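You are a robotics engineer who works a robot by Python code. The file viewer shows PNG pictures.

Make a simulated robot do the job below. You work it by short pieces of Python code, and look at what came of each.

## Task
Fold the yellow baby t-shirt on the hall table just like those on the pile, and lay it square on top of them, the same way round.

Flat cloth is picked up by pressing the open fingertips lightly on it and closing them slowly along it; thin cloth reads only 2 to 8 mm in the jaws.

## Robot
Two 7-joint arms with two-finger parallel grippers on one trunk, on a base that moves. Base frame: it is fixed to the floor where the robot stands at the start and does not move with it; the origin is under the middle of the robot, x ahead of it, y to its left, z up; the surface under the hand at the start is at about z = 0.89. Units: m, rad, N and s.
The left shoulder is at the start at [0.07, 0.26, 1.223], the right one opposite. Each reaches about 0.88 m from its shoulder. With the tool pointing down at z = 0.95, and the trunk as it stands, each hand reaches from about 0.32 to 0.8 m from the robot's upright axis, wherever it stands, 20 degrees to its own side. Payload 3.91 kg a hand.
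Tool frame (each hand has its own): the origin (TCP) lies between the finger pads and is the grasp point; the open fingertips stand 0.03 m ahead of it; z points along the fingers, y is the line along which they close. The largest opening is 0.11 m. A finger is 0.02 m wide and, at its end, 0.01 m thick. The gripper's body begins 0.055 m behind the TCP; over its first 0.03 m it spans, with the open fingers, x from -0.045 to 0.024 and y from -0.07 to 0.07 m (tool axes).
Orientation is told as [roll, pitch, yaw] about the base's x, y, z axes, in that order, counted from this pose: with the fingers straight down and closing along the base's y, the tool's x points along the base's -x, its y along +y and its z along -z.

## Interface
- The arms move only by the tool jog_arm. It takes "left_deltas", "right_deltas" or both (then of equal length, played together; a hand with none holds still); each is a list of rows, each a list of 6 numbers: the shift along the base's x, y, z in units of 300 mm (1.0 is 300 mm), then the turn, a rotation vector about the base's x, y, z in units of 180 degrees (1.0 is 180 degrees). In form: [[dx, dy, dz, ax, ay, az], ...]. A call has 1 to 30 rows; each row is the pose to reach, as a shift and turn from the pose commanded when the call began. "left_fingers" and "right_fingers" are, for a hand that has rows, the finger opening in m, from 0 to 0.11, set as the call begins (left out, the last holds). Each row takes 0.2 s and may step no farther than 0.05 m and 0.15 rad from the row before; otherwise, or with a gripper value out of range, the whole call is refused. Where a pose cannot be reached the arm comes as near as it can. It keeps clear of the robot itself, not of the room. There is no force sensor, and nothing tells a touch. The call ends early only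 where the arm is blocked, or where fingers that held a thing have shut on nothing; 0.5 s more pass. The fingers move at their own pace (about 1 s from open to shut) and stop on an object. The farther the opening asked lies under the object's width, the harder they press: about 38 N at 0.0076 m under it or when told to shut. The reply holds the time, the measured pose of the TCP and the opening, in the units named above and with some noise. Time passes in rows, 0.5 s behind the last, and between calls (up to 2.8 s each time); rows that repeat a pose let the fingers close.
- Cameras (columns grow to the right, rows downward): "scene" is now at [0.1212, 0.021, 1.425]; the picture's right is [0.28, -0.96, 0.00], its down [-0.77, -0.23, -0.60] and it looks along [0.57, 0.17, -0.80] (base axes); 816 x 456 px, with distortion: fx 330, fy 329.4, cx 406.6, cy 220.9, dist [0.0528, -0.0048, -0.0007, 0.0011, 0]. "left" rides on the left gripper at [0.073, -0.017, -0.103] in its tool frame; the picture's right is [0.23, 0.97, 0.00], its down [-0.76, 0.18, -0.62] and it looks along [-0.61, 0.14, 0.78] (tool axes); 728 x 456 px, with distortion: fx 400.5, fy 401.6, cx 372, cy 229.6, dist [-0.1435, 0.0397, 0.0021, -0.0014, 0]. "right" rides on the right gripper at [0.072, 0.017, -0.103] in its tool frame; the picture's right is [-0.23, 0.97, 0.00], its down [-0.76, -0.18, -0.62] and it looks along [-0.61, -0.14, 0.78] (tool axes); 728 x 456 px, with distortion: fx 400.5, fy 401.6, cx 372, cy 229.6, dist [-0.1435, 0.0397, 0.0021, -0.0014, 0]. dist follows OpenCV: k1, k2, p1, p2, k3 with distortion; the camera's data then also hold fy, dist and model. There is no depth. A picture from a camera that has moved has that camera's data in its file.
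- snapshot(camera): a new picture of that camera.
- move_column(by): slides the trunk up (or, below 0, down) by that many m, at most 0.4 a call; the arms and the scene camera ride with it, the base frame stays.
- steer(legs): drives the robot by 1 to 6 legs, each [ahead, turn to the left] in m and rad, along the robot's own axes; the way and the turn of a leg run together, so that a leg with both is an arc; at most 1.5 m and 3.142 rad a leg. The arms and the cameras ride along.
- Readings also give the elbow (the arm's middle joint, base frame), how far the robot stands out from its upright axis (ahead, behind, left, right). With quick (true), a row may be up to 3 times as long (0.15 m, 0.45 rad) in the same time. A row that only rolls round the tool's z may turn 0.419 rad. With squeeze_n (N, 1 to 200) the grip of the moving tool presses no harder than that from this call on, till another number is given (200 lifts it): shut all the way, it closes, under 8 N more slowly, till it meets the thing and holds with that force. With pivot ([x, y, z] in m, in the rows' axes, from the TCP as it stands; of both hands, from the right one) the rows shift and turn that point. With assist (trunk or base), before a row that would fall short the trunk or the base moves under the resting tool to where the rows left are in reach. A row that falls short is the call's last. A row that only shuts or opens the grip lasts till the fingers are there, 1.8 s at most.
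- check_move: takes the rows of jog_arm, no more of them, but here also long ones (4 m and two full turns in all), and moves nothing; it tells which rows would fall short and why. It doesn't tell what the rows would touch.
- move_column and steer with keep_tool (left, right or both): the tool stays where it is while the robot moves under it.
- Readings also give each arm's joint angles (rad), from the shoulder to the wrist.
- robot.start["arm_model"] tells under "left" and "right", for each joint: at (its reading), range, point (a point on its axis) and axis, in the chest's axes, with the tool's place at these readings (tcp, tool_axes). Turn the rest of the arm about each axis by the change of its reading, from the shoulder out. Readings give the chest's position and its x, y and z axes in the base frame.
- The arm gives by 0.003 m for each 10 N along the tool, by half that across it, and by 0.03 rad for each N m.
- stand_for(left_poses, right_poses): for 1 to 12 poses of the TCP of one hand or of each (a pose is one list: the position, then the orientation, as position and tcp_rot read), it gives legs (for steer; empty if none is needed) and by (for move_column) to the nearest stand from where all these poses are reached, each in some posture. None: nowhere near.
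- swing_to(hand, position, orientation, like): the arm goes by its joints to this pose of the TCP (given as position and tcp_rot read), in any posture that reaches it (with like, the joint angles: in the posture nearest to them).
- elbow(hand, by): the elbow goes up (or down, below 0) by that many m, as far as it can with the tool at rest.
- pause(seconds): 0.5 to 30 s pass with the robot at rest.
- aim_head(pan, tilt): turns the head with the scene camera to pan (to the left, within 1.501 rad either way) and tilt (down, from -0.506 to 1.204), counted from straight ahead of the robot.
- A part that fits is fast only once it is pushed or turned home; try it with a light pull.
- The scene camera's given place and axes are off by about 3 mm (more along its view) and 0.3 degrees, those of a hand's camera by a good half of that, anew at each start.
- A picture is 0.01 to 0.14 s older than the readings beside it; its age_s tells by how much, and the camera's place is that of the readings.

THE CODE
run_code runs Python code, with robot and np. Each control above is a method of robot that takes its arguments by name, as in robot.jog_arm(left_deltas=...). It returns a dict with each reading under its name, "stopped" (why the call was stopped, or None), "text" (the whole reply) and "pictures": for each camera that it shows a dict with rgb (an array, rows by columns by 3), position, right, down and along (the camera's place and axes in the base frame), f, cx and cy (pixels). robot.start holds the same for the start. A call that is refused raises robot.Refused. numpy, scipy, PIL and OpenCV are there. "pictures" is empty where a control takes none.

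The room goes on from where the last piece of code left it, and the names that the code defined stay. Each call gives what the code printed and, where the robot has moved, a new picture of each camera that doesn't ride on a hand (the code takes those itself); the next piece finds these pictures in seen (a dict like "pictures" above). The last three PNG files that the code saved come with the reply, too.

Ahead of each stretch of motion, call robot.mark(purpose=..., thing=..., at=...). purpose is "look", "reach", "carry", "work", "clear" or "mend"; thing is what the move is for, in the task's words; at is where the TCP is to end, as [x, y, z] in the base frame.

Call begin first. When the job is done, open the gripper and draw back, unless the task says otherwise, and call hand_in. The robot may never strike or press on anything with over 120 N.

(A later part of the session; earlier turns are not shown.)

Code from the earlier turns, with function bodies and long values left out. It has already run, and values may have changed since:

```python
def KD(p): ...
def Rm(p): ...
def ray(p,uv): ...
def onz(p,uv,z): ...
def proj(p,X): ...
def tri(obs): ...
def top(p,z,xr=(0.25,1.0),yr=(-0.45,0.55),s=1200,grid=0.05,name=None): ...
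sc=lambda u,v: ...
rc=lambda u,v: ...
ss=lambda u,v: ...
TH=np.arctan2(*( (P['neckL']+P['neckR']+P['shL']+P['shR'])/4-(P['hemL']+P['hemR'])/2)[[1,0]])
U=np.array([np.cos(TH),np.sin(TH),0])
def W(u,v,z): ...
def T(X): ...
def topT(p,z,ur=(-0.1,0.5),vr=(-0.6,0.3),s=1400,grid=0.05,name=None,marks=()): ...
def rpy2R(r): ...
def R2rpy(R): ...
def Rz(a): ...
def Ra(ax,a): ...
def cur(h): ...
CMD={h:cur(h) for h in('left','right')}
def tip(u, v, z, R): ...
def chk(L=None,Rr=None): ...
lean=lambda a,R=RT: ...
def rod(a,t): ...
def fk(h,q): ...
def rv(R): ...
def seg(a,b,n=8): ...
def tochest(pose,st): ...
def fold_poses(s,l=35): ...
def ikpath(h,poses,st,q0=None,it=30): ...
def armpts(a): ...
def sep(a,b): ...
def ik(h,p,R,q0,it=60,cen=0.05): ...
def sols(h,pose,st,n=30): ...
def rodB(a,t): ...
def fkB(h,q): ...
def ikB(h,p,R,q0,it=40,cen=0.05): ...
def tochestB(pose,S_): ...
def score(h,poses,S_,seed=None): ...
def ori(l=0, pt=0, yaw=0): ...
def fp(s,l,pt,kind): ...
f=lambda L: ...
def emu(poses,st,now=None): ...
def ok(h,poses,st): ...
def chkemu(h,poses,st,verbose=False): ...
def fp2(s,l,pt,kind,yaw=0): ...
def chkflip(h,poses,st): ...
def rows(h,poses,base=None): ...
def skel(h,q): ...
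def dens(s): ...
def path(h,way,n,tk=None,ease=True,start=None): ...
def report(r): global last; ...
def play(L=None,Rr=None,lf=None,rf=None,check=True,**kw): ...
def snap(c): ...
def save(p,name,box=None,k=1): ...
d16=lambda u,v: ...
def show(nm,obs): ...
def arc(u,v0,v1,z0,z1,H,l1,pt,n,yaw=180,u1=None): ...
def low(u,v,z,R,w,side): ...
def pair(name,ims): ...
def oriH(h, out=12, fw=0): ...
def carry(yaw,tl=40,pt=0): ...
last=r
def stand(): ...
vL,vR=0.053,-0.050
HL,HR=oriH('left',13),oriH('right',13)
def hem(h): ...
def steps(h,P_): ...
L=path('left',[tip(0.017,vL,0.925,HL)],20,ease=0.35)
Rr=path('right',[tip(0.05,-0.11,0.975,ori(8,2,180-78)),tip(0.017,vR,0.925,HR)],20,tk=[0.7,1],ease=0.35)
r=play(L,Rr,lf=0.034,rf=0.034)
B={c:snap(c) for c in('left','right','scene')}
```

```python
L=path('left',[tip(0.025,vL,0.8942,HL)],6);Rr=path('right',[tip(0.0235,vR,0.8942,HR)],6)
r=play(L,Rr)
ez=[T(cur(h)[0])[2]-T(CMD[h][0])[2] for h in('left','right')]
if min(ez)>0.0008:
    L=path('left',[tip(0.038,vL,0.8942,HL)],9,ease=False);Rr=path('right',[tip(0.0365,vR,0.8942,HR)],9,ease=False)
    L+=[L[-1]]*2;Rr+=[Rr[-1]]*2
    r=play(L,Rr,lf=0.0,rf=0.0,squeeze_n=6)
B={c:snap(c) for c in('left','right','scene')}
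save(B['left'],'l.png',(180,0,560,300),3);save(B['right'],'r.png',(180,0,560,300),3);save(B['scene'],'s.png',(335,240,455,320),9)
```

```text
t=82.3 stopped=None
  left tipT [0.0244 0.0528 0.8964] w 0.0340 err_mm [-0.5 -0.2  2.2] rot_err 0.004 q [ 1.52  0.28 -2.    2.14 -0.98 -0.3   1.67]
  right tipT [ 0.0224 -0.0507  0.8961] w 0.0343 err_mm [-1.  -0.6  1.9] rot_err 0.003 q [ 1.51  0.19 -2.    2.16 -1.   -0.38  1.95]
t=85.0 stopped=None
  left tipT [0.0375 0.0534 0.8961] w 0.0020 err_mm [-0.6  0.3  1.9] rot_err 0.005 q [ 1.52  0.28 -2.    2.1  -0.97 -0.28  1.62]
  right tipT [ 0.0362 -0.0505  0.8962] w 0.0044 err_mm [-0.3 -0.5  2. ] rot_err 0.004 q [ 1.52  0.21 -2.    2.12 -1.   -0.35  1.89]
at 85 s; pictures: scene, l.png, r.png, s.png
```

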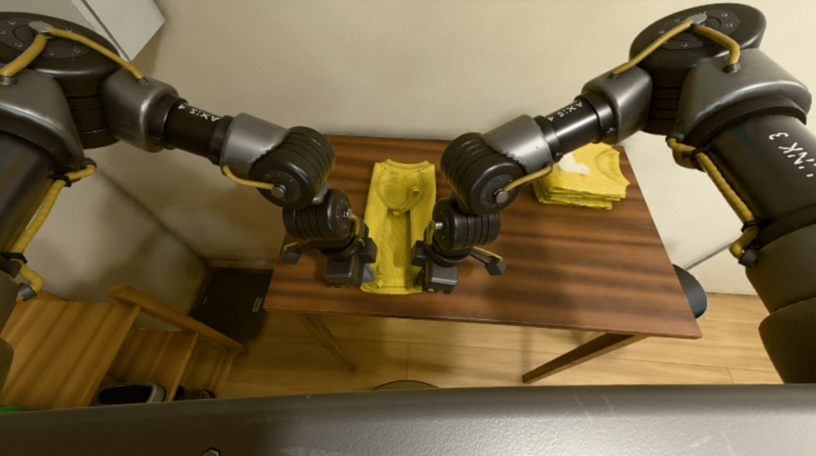

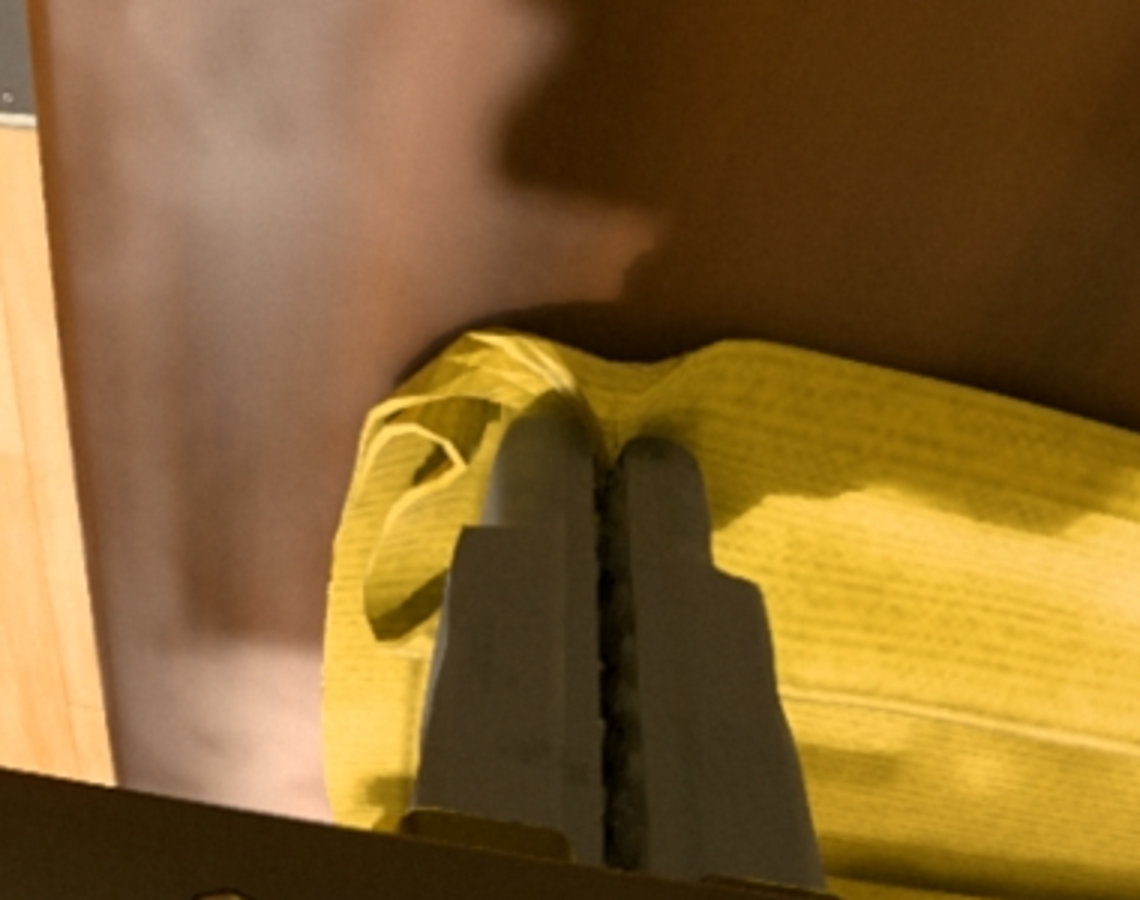

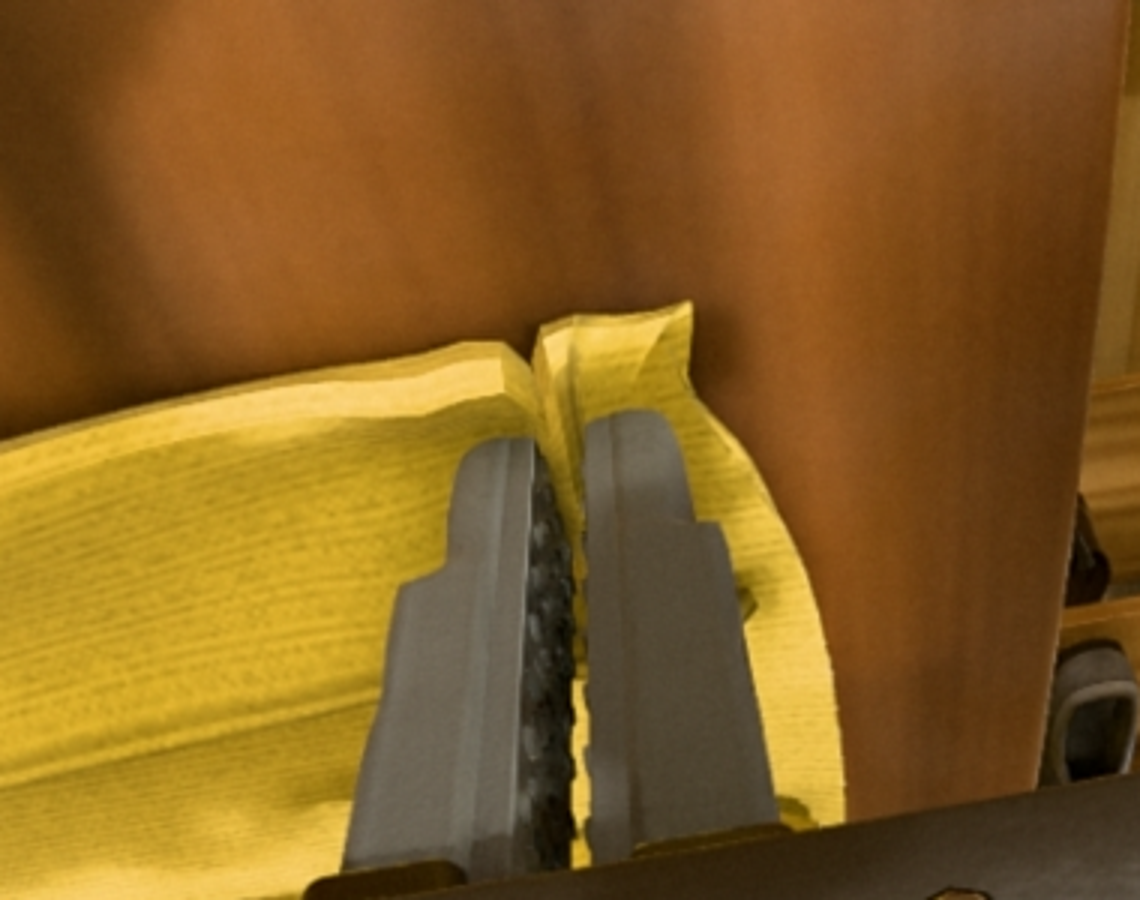

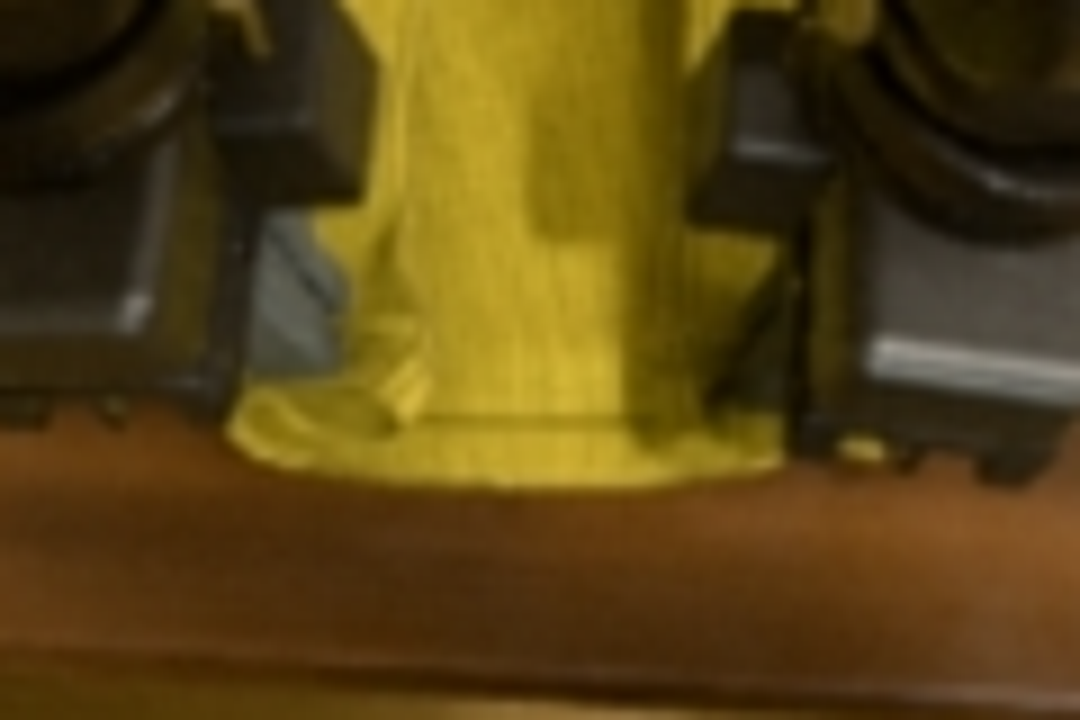

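```python
def hemarc(h,a):
    v=vL if h=='left' else vR
    u0=0.038 if h=='left' else 0.0365
    c=(1-np.cos(np.pi*a))/2;c=0.75*c+0.25*a
    return tip(u0+(0.312-u0)*c,v,0.896+(0.922-0.896)*a+0.10*np.sin(np.pi*a),oriH(h,13,-7*c))
aa=np.linspace(0,0.4,10)[1:]
L=[hemarc('left',a) for a in aa];Rr=[hemarc('right',a) for a in aa]
robot.mark(purpose='work',thing='yellow baby t-shirt, fold the hem up to the collar',at=[float(x) for x in hemarc('left',1)[0]])
r=play(L,Rr,lf=0.0,rf=0.0,squeeze_n=12)
B={c:snap(c) for c in('left','right','scene')}
save(B['left'],'l.png',k=1.6);save(B['right'],'r.png',k=1.6);save(B['scene'],'s.png',(320,140,480,310),6)
```

```text
t=87.3 stopped=None
  left tipT [0.137  0.0532 1.0018] w 0.0024 err_mm [0.6 0.3 0.3] rot_err 0.004 q [ 1.76  0.29 -1.91  1.84 -1.02  0.17  1.48]
  right tipT [ 0.1353 -0.051   1.0015] w 0.0037 err_mm [-0.1 -1.1 -0. ] rot_err 0.003 q [ 1.76  0.29 -1.9   1.92 -1.02  0.09  1.72]
at 88 s; pictures: scene, l.png, r.png, s.png
```

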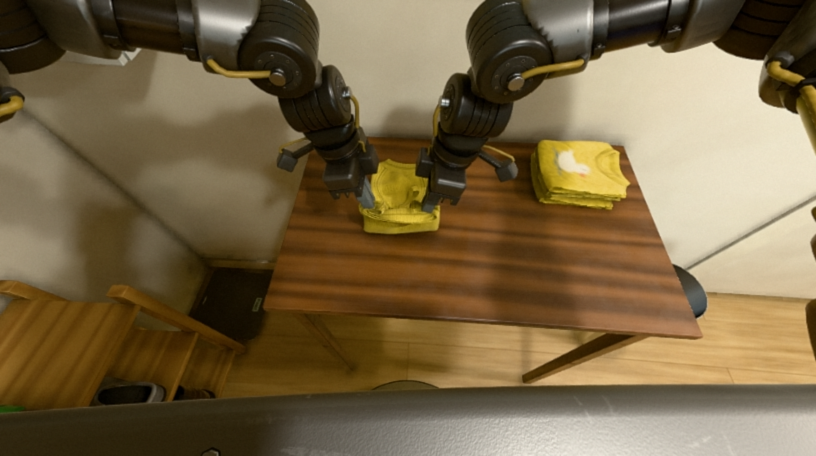

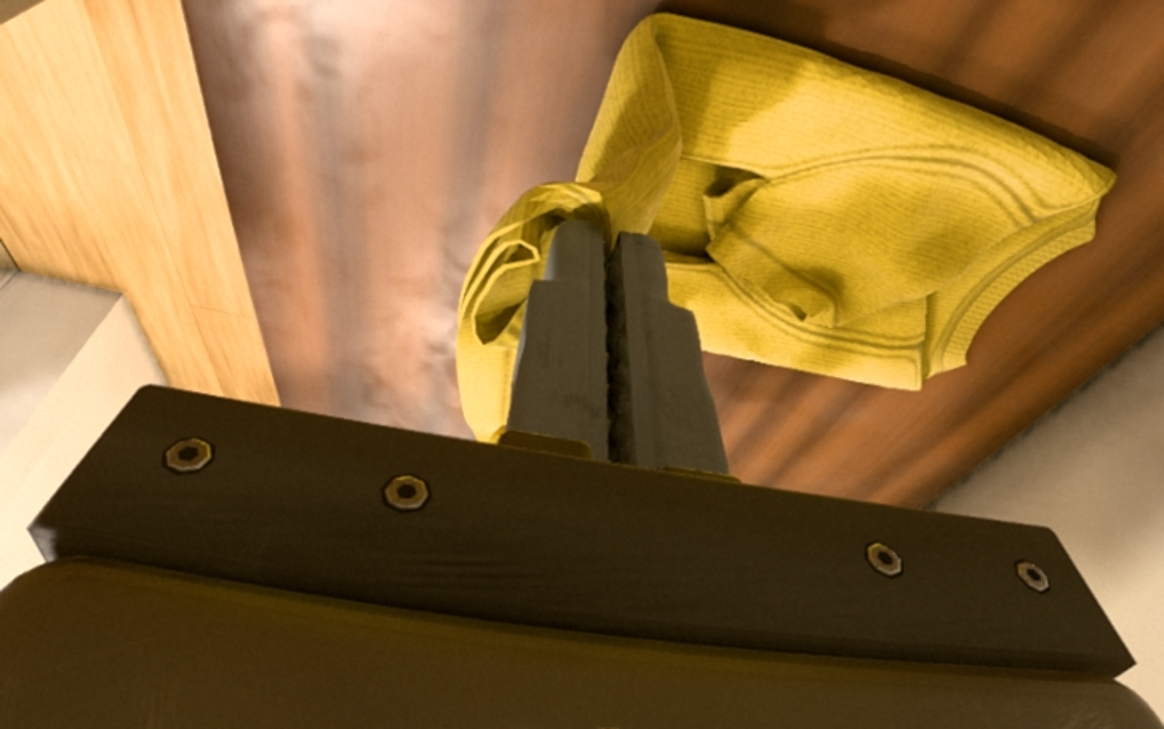

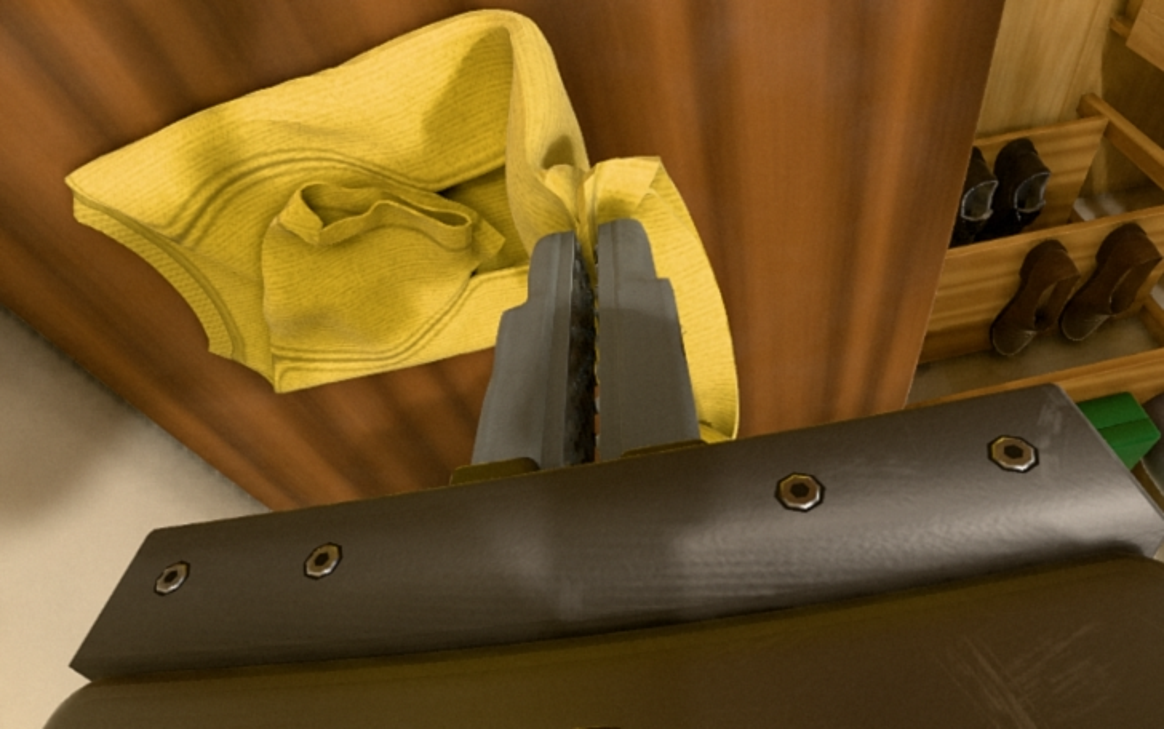

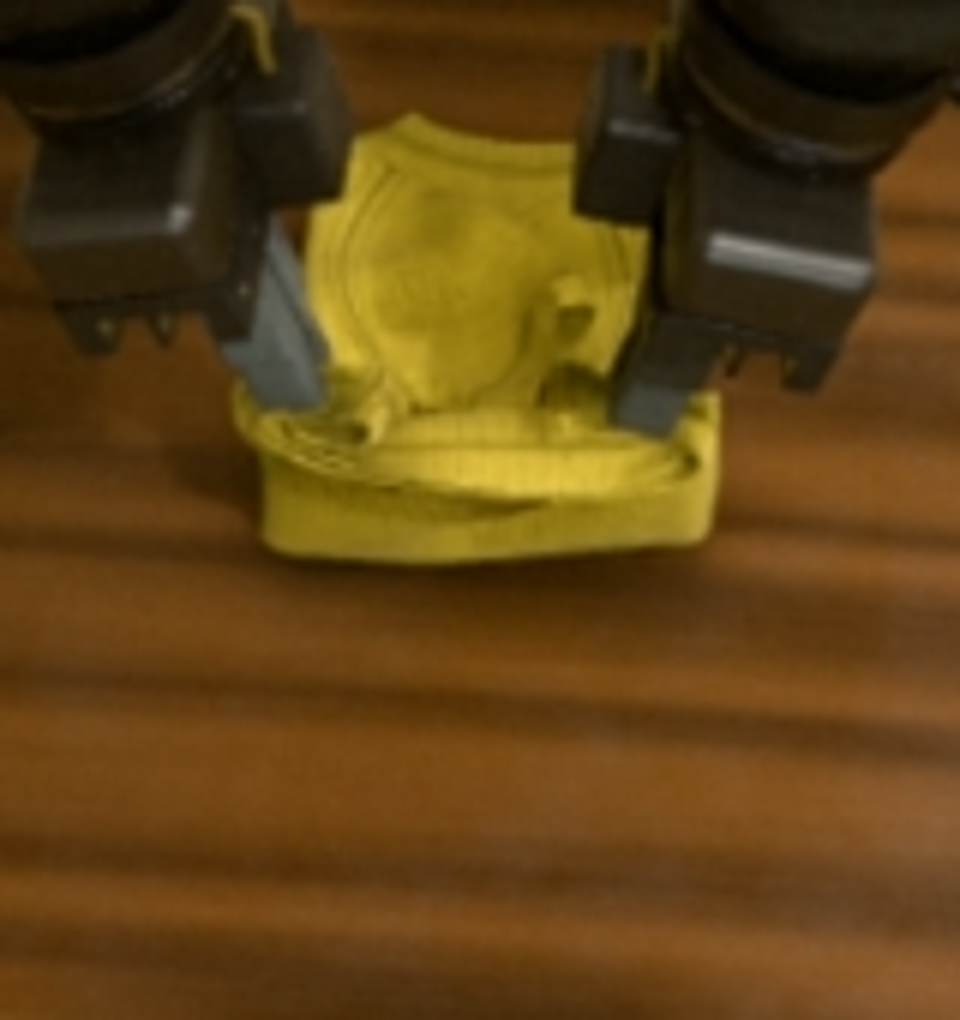

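```python
print('neck tip',T(onz(B['scene'],[(320+413/6,140+115/6)],0.893)).round(4))
aa=np.linspace(0.4,1,13)[1:]
L=[hemarc('left',a) for a in aa];Rr=[hemarc('right',a) for a in aa]
r=play(L,Rr)
B={c:snap(c) for c in('left','right','scene')}
save(B['left'],'l.png',k=1.6);save(B['right'],'r.png',k=1.6);save(B['scene'],'s.png',(340,130,470,240),8)
```

```text
neck tip [[0.3525 0.0431 0.893 ]]
t=90.5 stopped=None
  left tipT [0.3121 0.0532 0.9219] w 0.0024 err_mm [-0.   0.2 -0.1] rot_err 0.007 q [ 1.53 -0.2  -2.4   0.5  -0.92  0.91  0.92]
  right tipT [ 0.3118 -0.0507  0.922 ] w 0.0037 err_mm [-0.4 -0.7 -0. ] rot_err 0.006 q [ 1.57 -0.   -2.15  0.81 -0.97  0.61  1.08]
at 91 s; pictures: scene, l.png, r.png, s.png
```

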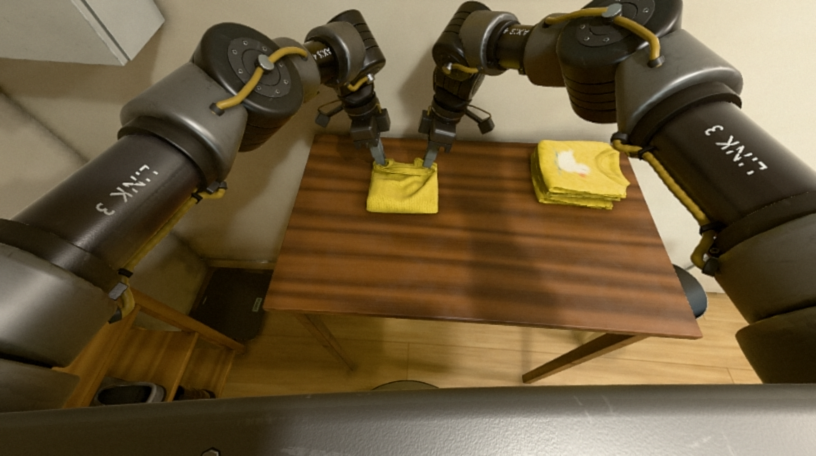

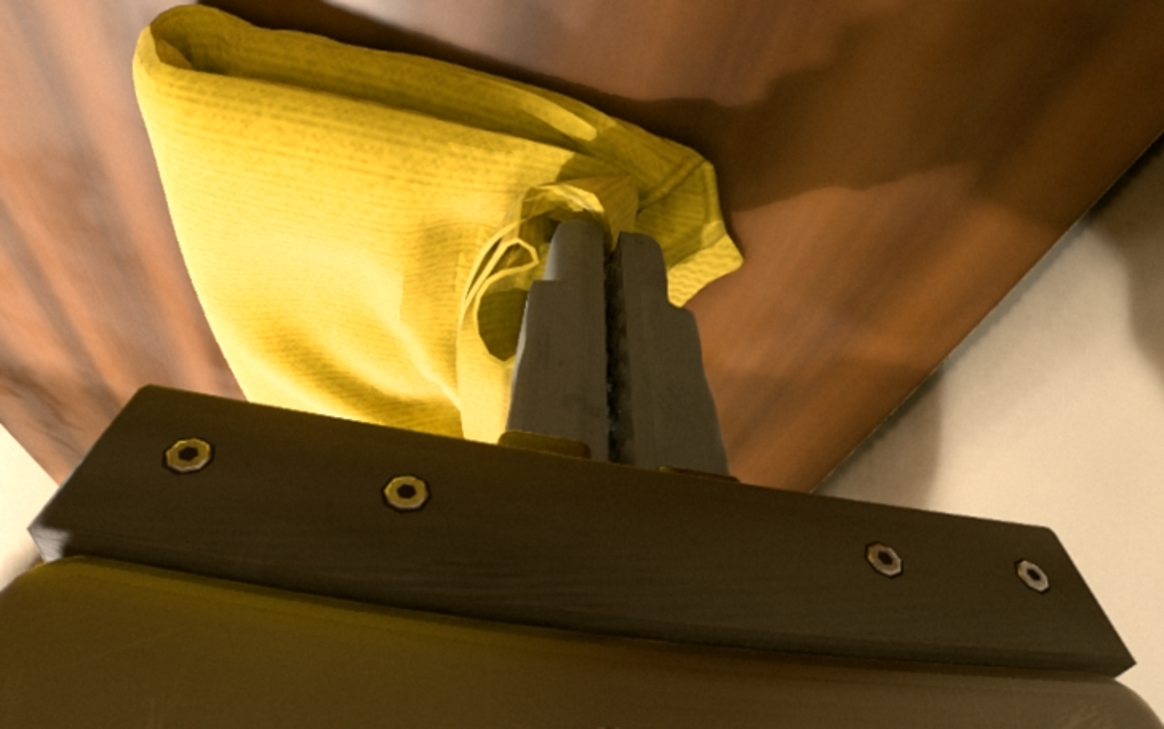

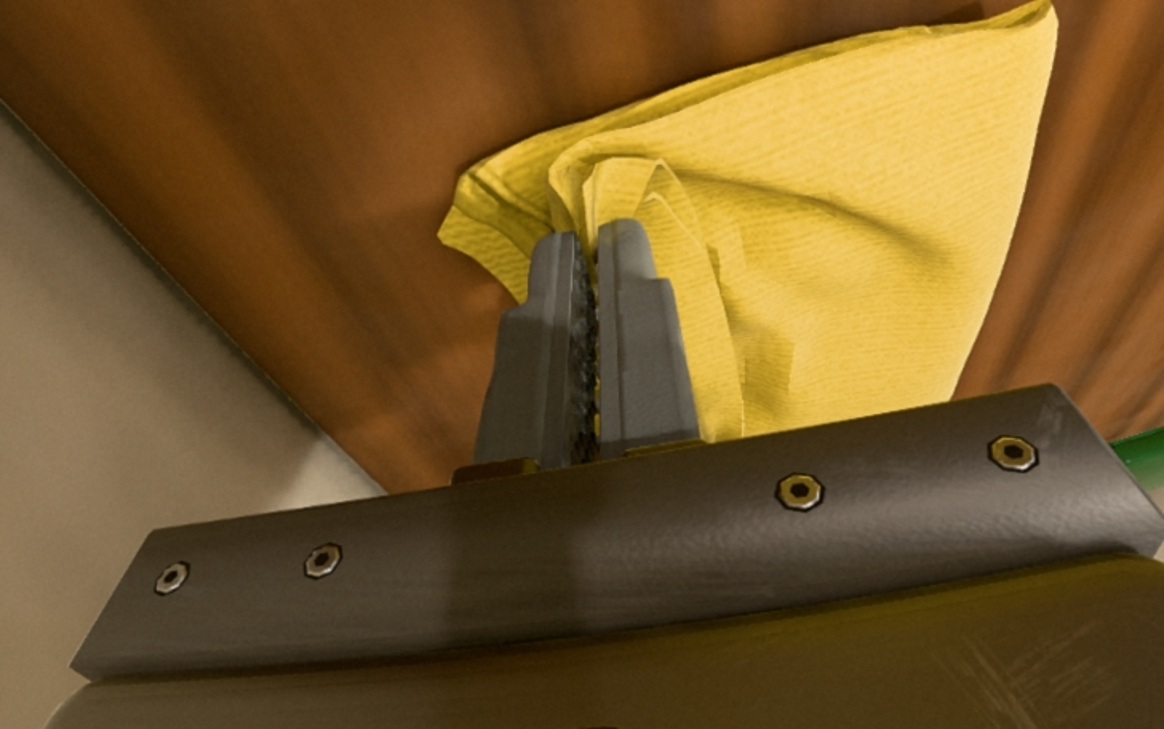

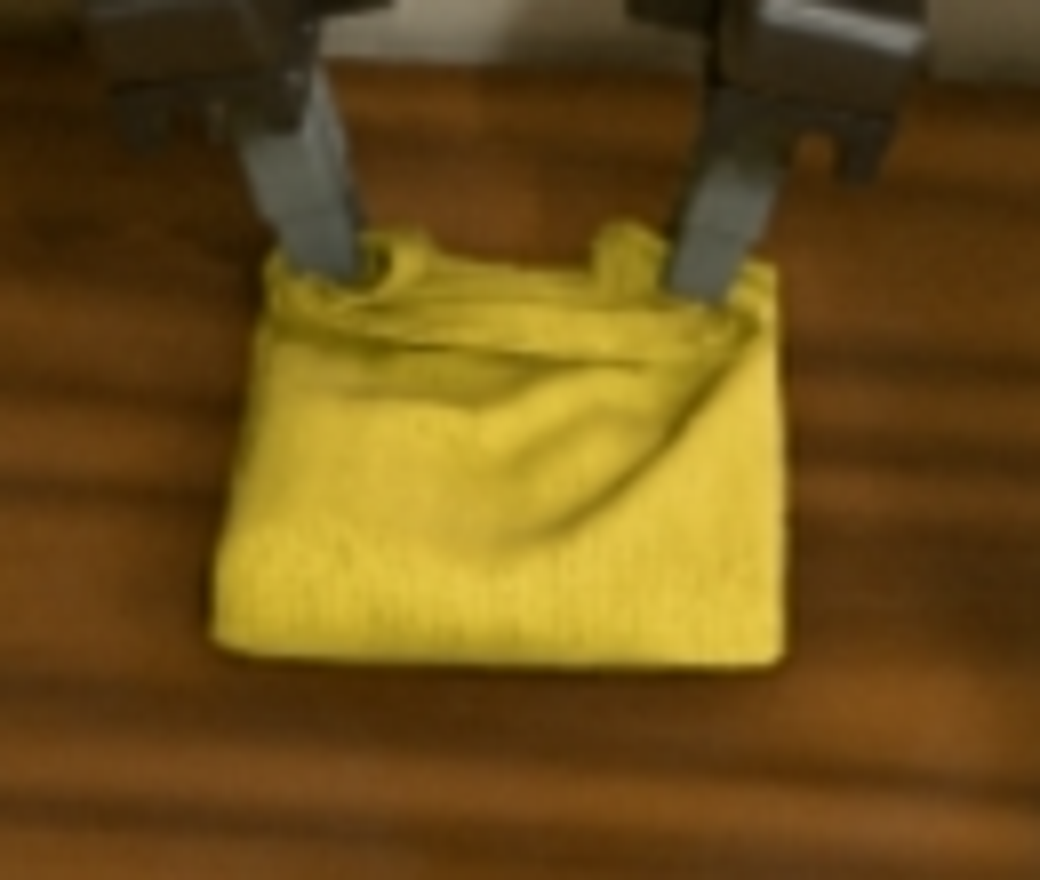

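```python
s8=lambda u,v:(340+(u+.5)/8-.5,130+(v+.5)/8-.5)
for z in(0.895,0.90,0.905):
    print(z,'nose scene',T(onz(B['scene'],[s8(213,632),s8(500,664),s8(783,655)],z))[:,:2].round(4).tolist())
for z in(0.9,0.91,0.915):
    print(z,'nose L',T(onz(B['left'],[d16(133,70),d16(175,235),d16(240,395)],z))[:,:2].round(4).tolist(),'R',T(onz(B['right'],[d16(1057,20),d16(1020,200),d16(955,390)],z))[:,:2].round(4).tolist())
print('neck tips',T(onz(B['left'],[d16(744,260)],0.893)).round(4),T(onz(B['right'],[d16(438,235)],0.893)).round(4))
print('corners',T(onz(B['left'],[d16(714,165)],0.897)).round(4),T(onz(B['right'],[d16(458,180)],0.897)).round(4))
topT(B['scene'],0.915,ur=(0.13,0.38),vr=(-0.12,0.12),s=3600,grid=0.02,name='t.png');
```

```text
0.895 nose scene [[0.2002, 0.0802], [0.1941, -0.0001], [0.2017, -0.078]]
0.9 nose scene [[0.1968, 0.0793], [0.1908, -0.0004], [0.1982, -0.0776]]
0.905 nose scene [[0.1934, 0.0783], [0.1874, -0.0007], [0.1948, -0.0773]]
0.9 nose L [[0.1826, 0.0574], [0.1785, -0.002], [0.1823, -0.0927]] R [[0.183, -0.0693], [0.177, -0.0102], [0.1767, 0.0943]]
0.91 nose L [[0.192, 0.0645], [0.1882, 0.0095], [0.1917, -0.0746]] R [[0.1921, -0.0754], [0.1865, -0.0206], [0.1862, 0.0763]]
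0.915 nose L [[0.1967, 0.068], [0.193, 0.0152], [0.1964, -0.0655]] R [[0.1966, -0.0784], [0.1913, -0.0257], [0.191, 0.0673]]
neck tips [[0.3541 0.0445 0.893 ]] [[ 0.3511 -0.0506  0.893 ]]
corners [[0.3349 0.0725 0.897 ]] [[ 0.3387 -0.0674  0.897 ]]
at 91 s; pictures: t.png
```

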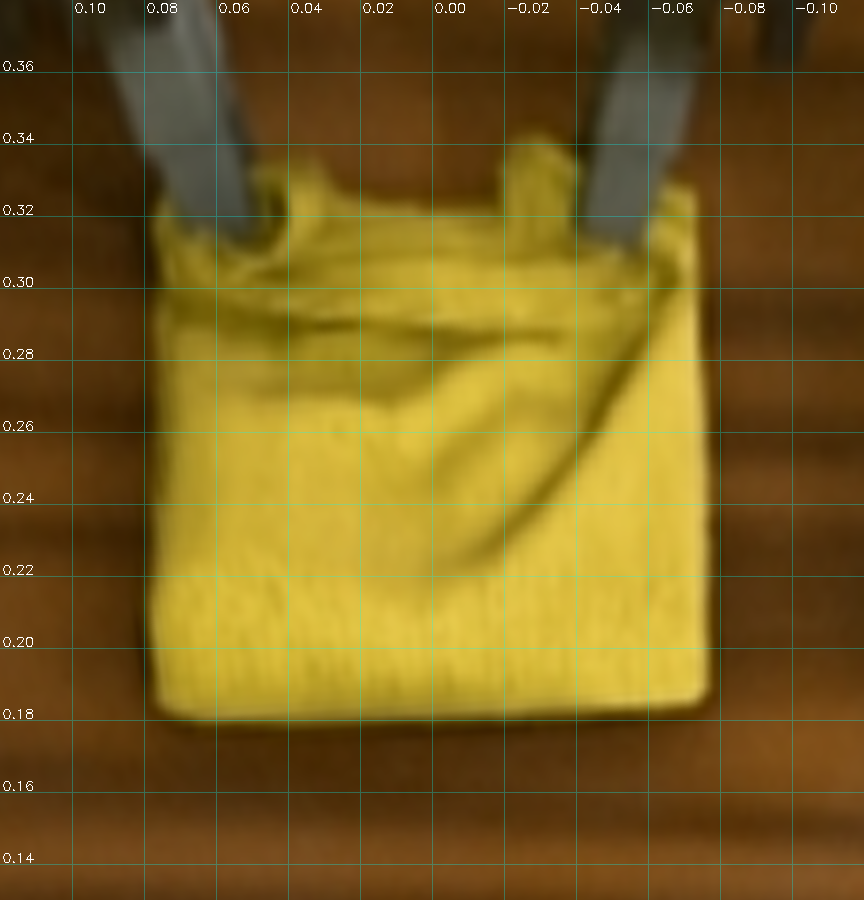

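```python
robot.mark(purpose='work',thing='yellow baby t-shirt, set the hem level with the collar',at=[float(x) for x in tip(0.296,vL,0.921,oriH('left',13,-7))[0]])
L=path('left',[tip(0.296,vL,0.921,oriH('left',13,-7))],4);Rr=path('right',[tip(0.294,vR,0.921,oriH('right',13,-7))],4)
r=play(L,Rr)
B={c:snap(c) for c in('scene',)}
im1=topT(B['scene'],0.915,ur=(0.13,0.38),vr=(-0.11,0.11),s=2800,grid=0.02)
robot.mark(purpose='clear',thing='yellow baby t-shirt, hem',at=[float(x) for x in tip(0.325,vL,0.923,oriH('left',13,4))[0]])
L=path('left',[tip(0.325,vL,0.923,oriH('left',13,4))],6,ease=False);Rr=path('right',[tip(0.323,vR,0.923,oriH('right',13,4))],6,ease=False)
r=play(L,Rr,lf=0.034,rf=0.034)
B={c:snap(c) for c in('left','right','scene')}
save(B['left'],'l.png',k=1.6);save(B['right'],'r.png',k=1.6)
pair('t.png',[im1,topT(B['scene'],0.915,ur=(0.13,0.38),vr=(-0.11,0.11),s=2800,grid=0.02)])
```

```text
t=91.9 stopped=None
  left tipT [0.2961 0.0534 0.9206] w 0.0024 err_mm [ 0.2  0.4 -0.4] rot_err 0.003 q [ 1.55 -0.13 -2.25  0.65 -0.99  0.75  0.9 ]
  right tipT [ 0.2938 -0.0507  0.9207] w 0.0037 err_mm [-0.4 -0.7 -0.3] rot_err 0.006 q [ 1.59  0.05 -2.13  0.97 -0.94  0.52  1.16]
t=93.8 stopped=None
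  left tipT [0.3254 0.0528 0.9232] w 0.0343 err_mm [ 0.4 -0.1  0.1] rot_err 0.005 q [ 1.57 -0.02 -2.1   0.84 -0.92  0.43  0.93]
  right tipT [ 0.3233 -0.0512  0.9228] w 0.0337 err_mm [ 0.3 -1.1 -0.2] rot_err 0.004 q [ 1.61  0.1  -2.1   1.08 -0.87  0.3   1.18]
at 94 s; pictures: scene, l.png, r.png, t.png
```

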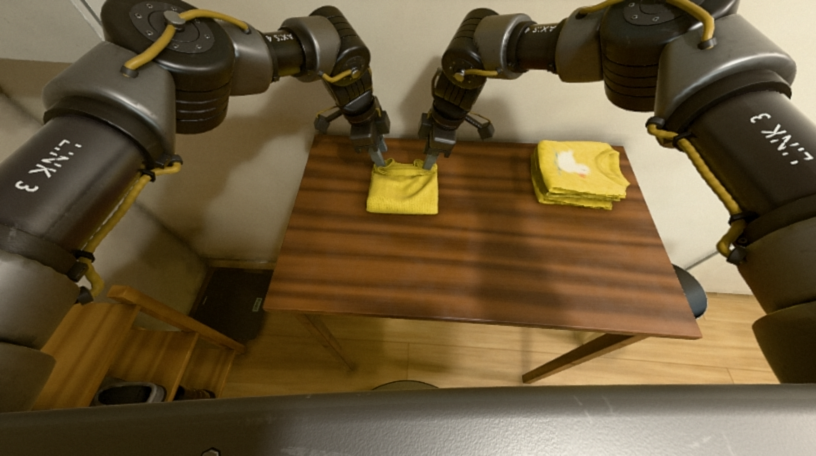

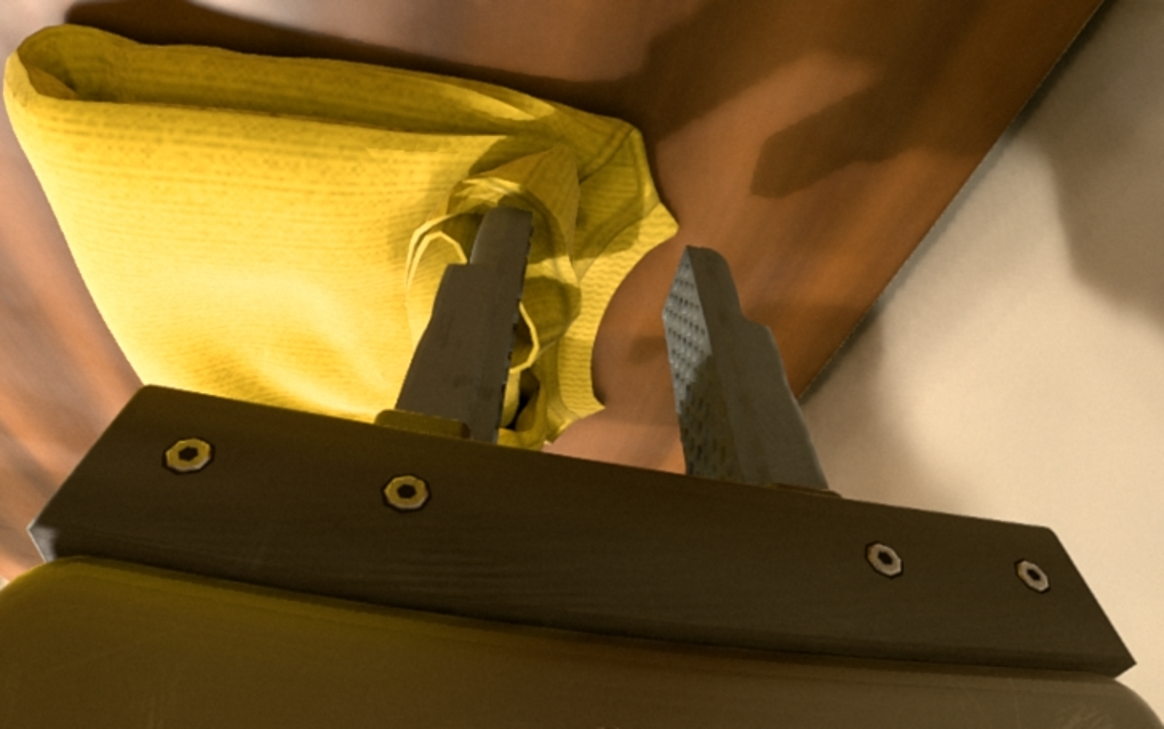

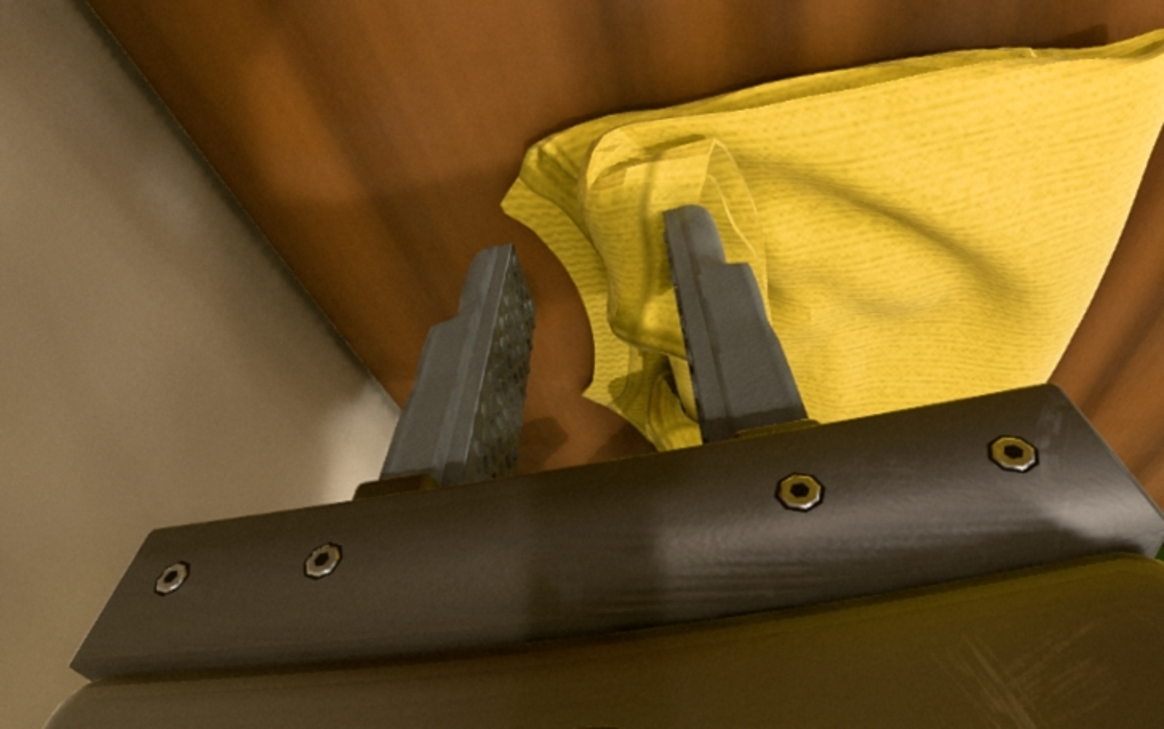

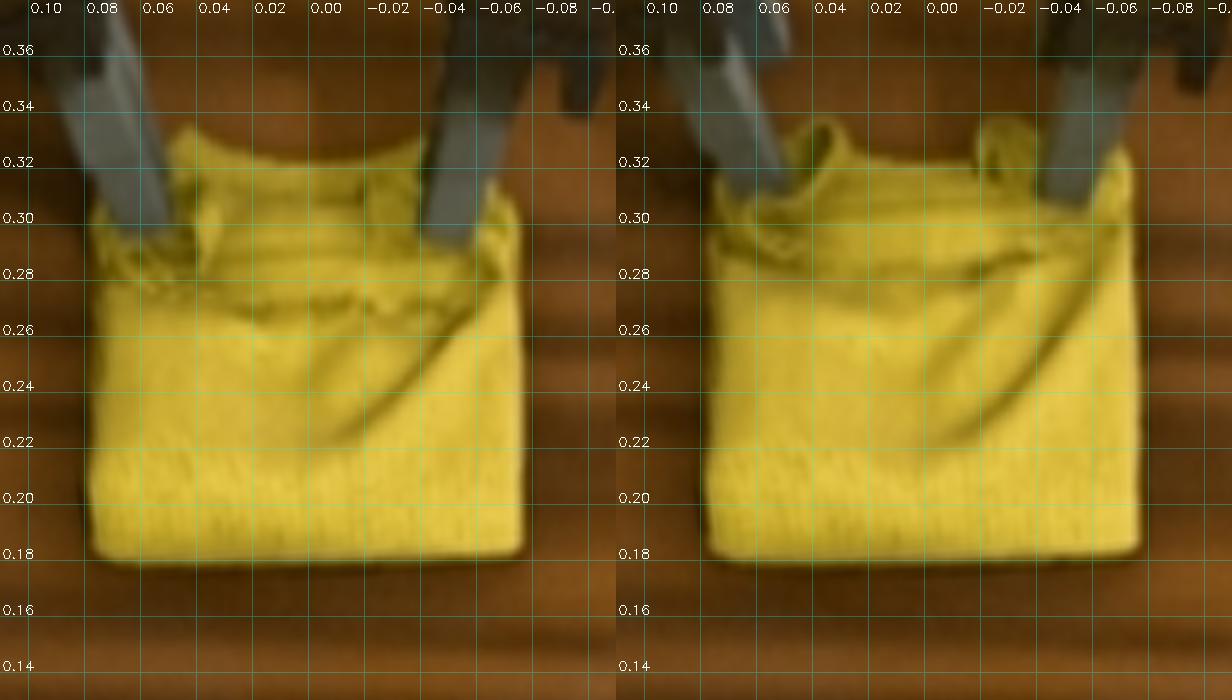

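```python
save(B['scene'],'s.png',(360,140,450,220),12)
for z in(0.915,0.92,0.925,0.93,0.935,0.94):
    Xs=W(0.286,0.06,0.915);Xs2=W(0.288,-0.035,0.915)
    f2=lambda X:T(onz(B['scene'],proj(B['scene'],X),z))[0,:2].round(3)
    print(z,'L',T(onz(B['left'],[d16(407,275),d16(420,228)],z))[:,:2].round(3).tolist(),'scene',f2(Xs),'| R',T(onz(B['right'],[d16(765,280),d16(716,140)],z))[:,:2].round(3).tolist(),'scene',f2(Xs2),'| wrinkle R',T(onz(B['right'],[d16(1000,280)],z))[0,:2].round(3),f2(W(0.218,-0.003,0.915)))
```

```text
0.915 L [[0.282, 0.032], [0.285, 0.048]] scene [0.286 0.06 ] | R [[0.283, -0.03], [0.292, -0.074]] scene [ 0.288 -0.035] | wrinkle R [ 0.219 -0.018] [ 0.218 -0.003]
0.92 L [[0.283, 0.037], [0.286, 0.053]] scene [0.282 0.059] | R [[0.284, -0.035], [0.292, -0.077]] scene [ 0.284 -0.035] | wrinkle R [ 0.222 -0.024] [ 0.214 -0.003]
0.925 L [[0.284, 0.042], [0.286, 0.057]] scene [0.278 0.058] | R [[0.284, -0.04], [0.293, -0.08]] scene [ 0.279 -0.035] | wrinkle R [ 0.226 -0.029] [ 0.211 -0.004]
0.93 L [[0.284, 0.047], [0.287, 0.061]] scene [0.273 0.058] | R [[0.285, -0.045], [0.293, -0.083]] scene [ 0.275 -0.035] | wrinkle R [ 0.229 -0.035] [ 0.207 -0.004]
0.935 L [[0.285, 0.052], [0.288, 0.066]] scene [0.269 0.057] | R [[0.286, -0.05], [0.293, -0.087]] scene [ 0.271 -0.035] | wrinkle R [ 0.232 -0.04 ] [ 0.203 -0.004]
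0.94 L [[0.286, 0.057], [0.289, 0.07]] scene [0.265 0.056] | R [[0.286, -0.055], [0.293, -0.09]] scene [ 0.267 -0.035] | wrinkle R [ 0.235 -0.046] [ 0.2   -0.004]
at 94 s; pictures: s.png
```

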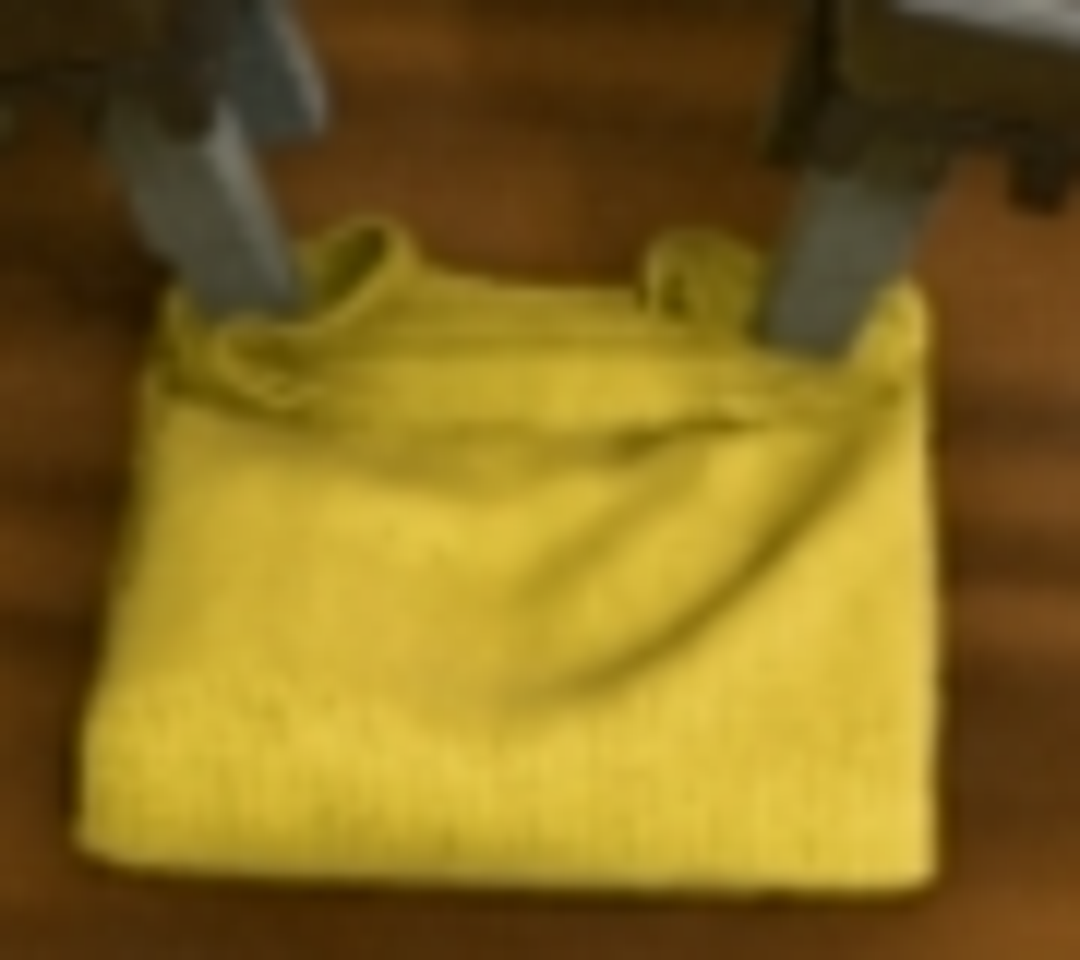

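```python
def lowD(u,v,z,R,w,D):
    y=R[:,1]*np.sign(R[:,1]@D)
    c=y*(w/2+0.005);dz=0.005*abs(y[2])+0.009*abs(R[2,0])
    return (W(u,v,z+dz)-c-0.03*R[:,2],R)
def brush(h):
    v=0.05 if h=='left' else -0.048
    R=oriH(h,11,24)
    return [lowD(0.303,v,0.94,oriH(h,12,14),0.034,-U),lowD(0.268,v,0.938,R,0.034,-U),lowD(0.266,v,0.9105,R,0.034,-U),lowD(0.31,v,0.910,R,0.034,-U),lowD(0.335,v,0.908,R,0.034,-U)]
tk=[0.17,0.36,0.53,0.8,1]
L=path('left',brush('left'),20,tk=tk,ease=0.4);Rr=path('right',brush('right'),20,tk=tk,ease=0.4)
robot.mark(purpose='work',thing='yellow baby t-shirt, smooth the hem out',at=[float(x) for x in L[-1][0]])
r=play(L,Rr)
B={c:snap(c) for c in('left','right','scene')}
save(B['left'],'l.png',k=1.6);save(B['right'],'r.png',k=1.6);save(B['scene'],'s.png',(360,140,450,220),12)
```

```text
t=98.2 stopped=None
  left tipT [0.3548 0.0494 0.9201] w 0.0343 err_mm [-0.3 -0.6 -0.5] rot_err 0.001 q [ 1.57  0.09 -2.07  1.16 -0.72 -0.07  1.01]
  right tipT [ 0.3546 -0.0485  0.9204] w 0.0337 err_mm [-0.4 -0.6 -0.2] rot_err 0.005 q [ 1.6   0.14 -2.1   1.28 -0.76 -0.17  1.22]
at 98 s; pictures: scene, l.png, r.png, s.png
```

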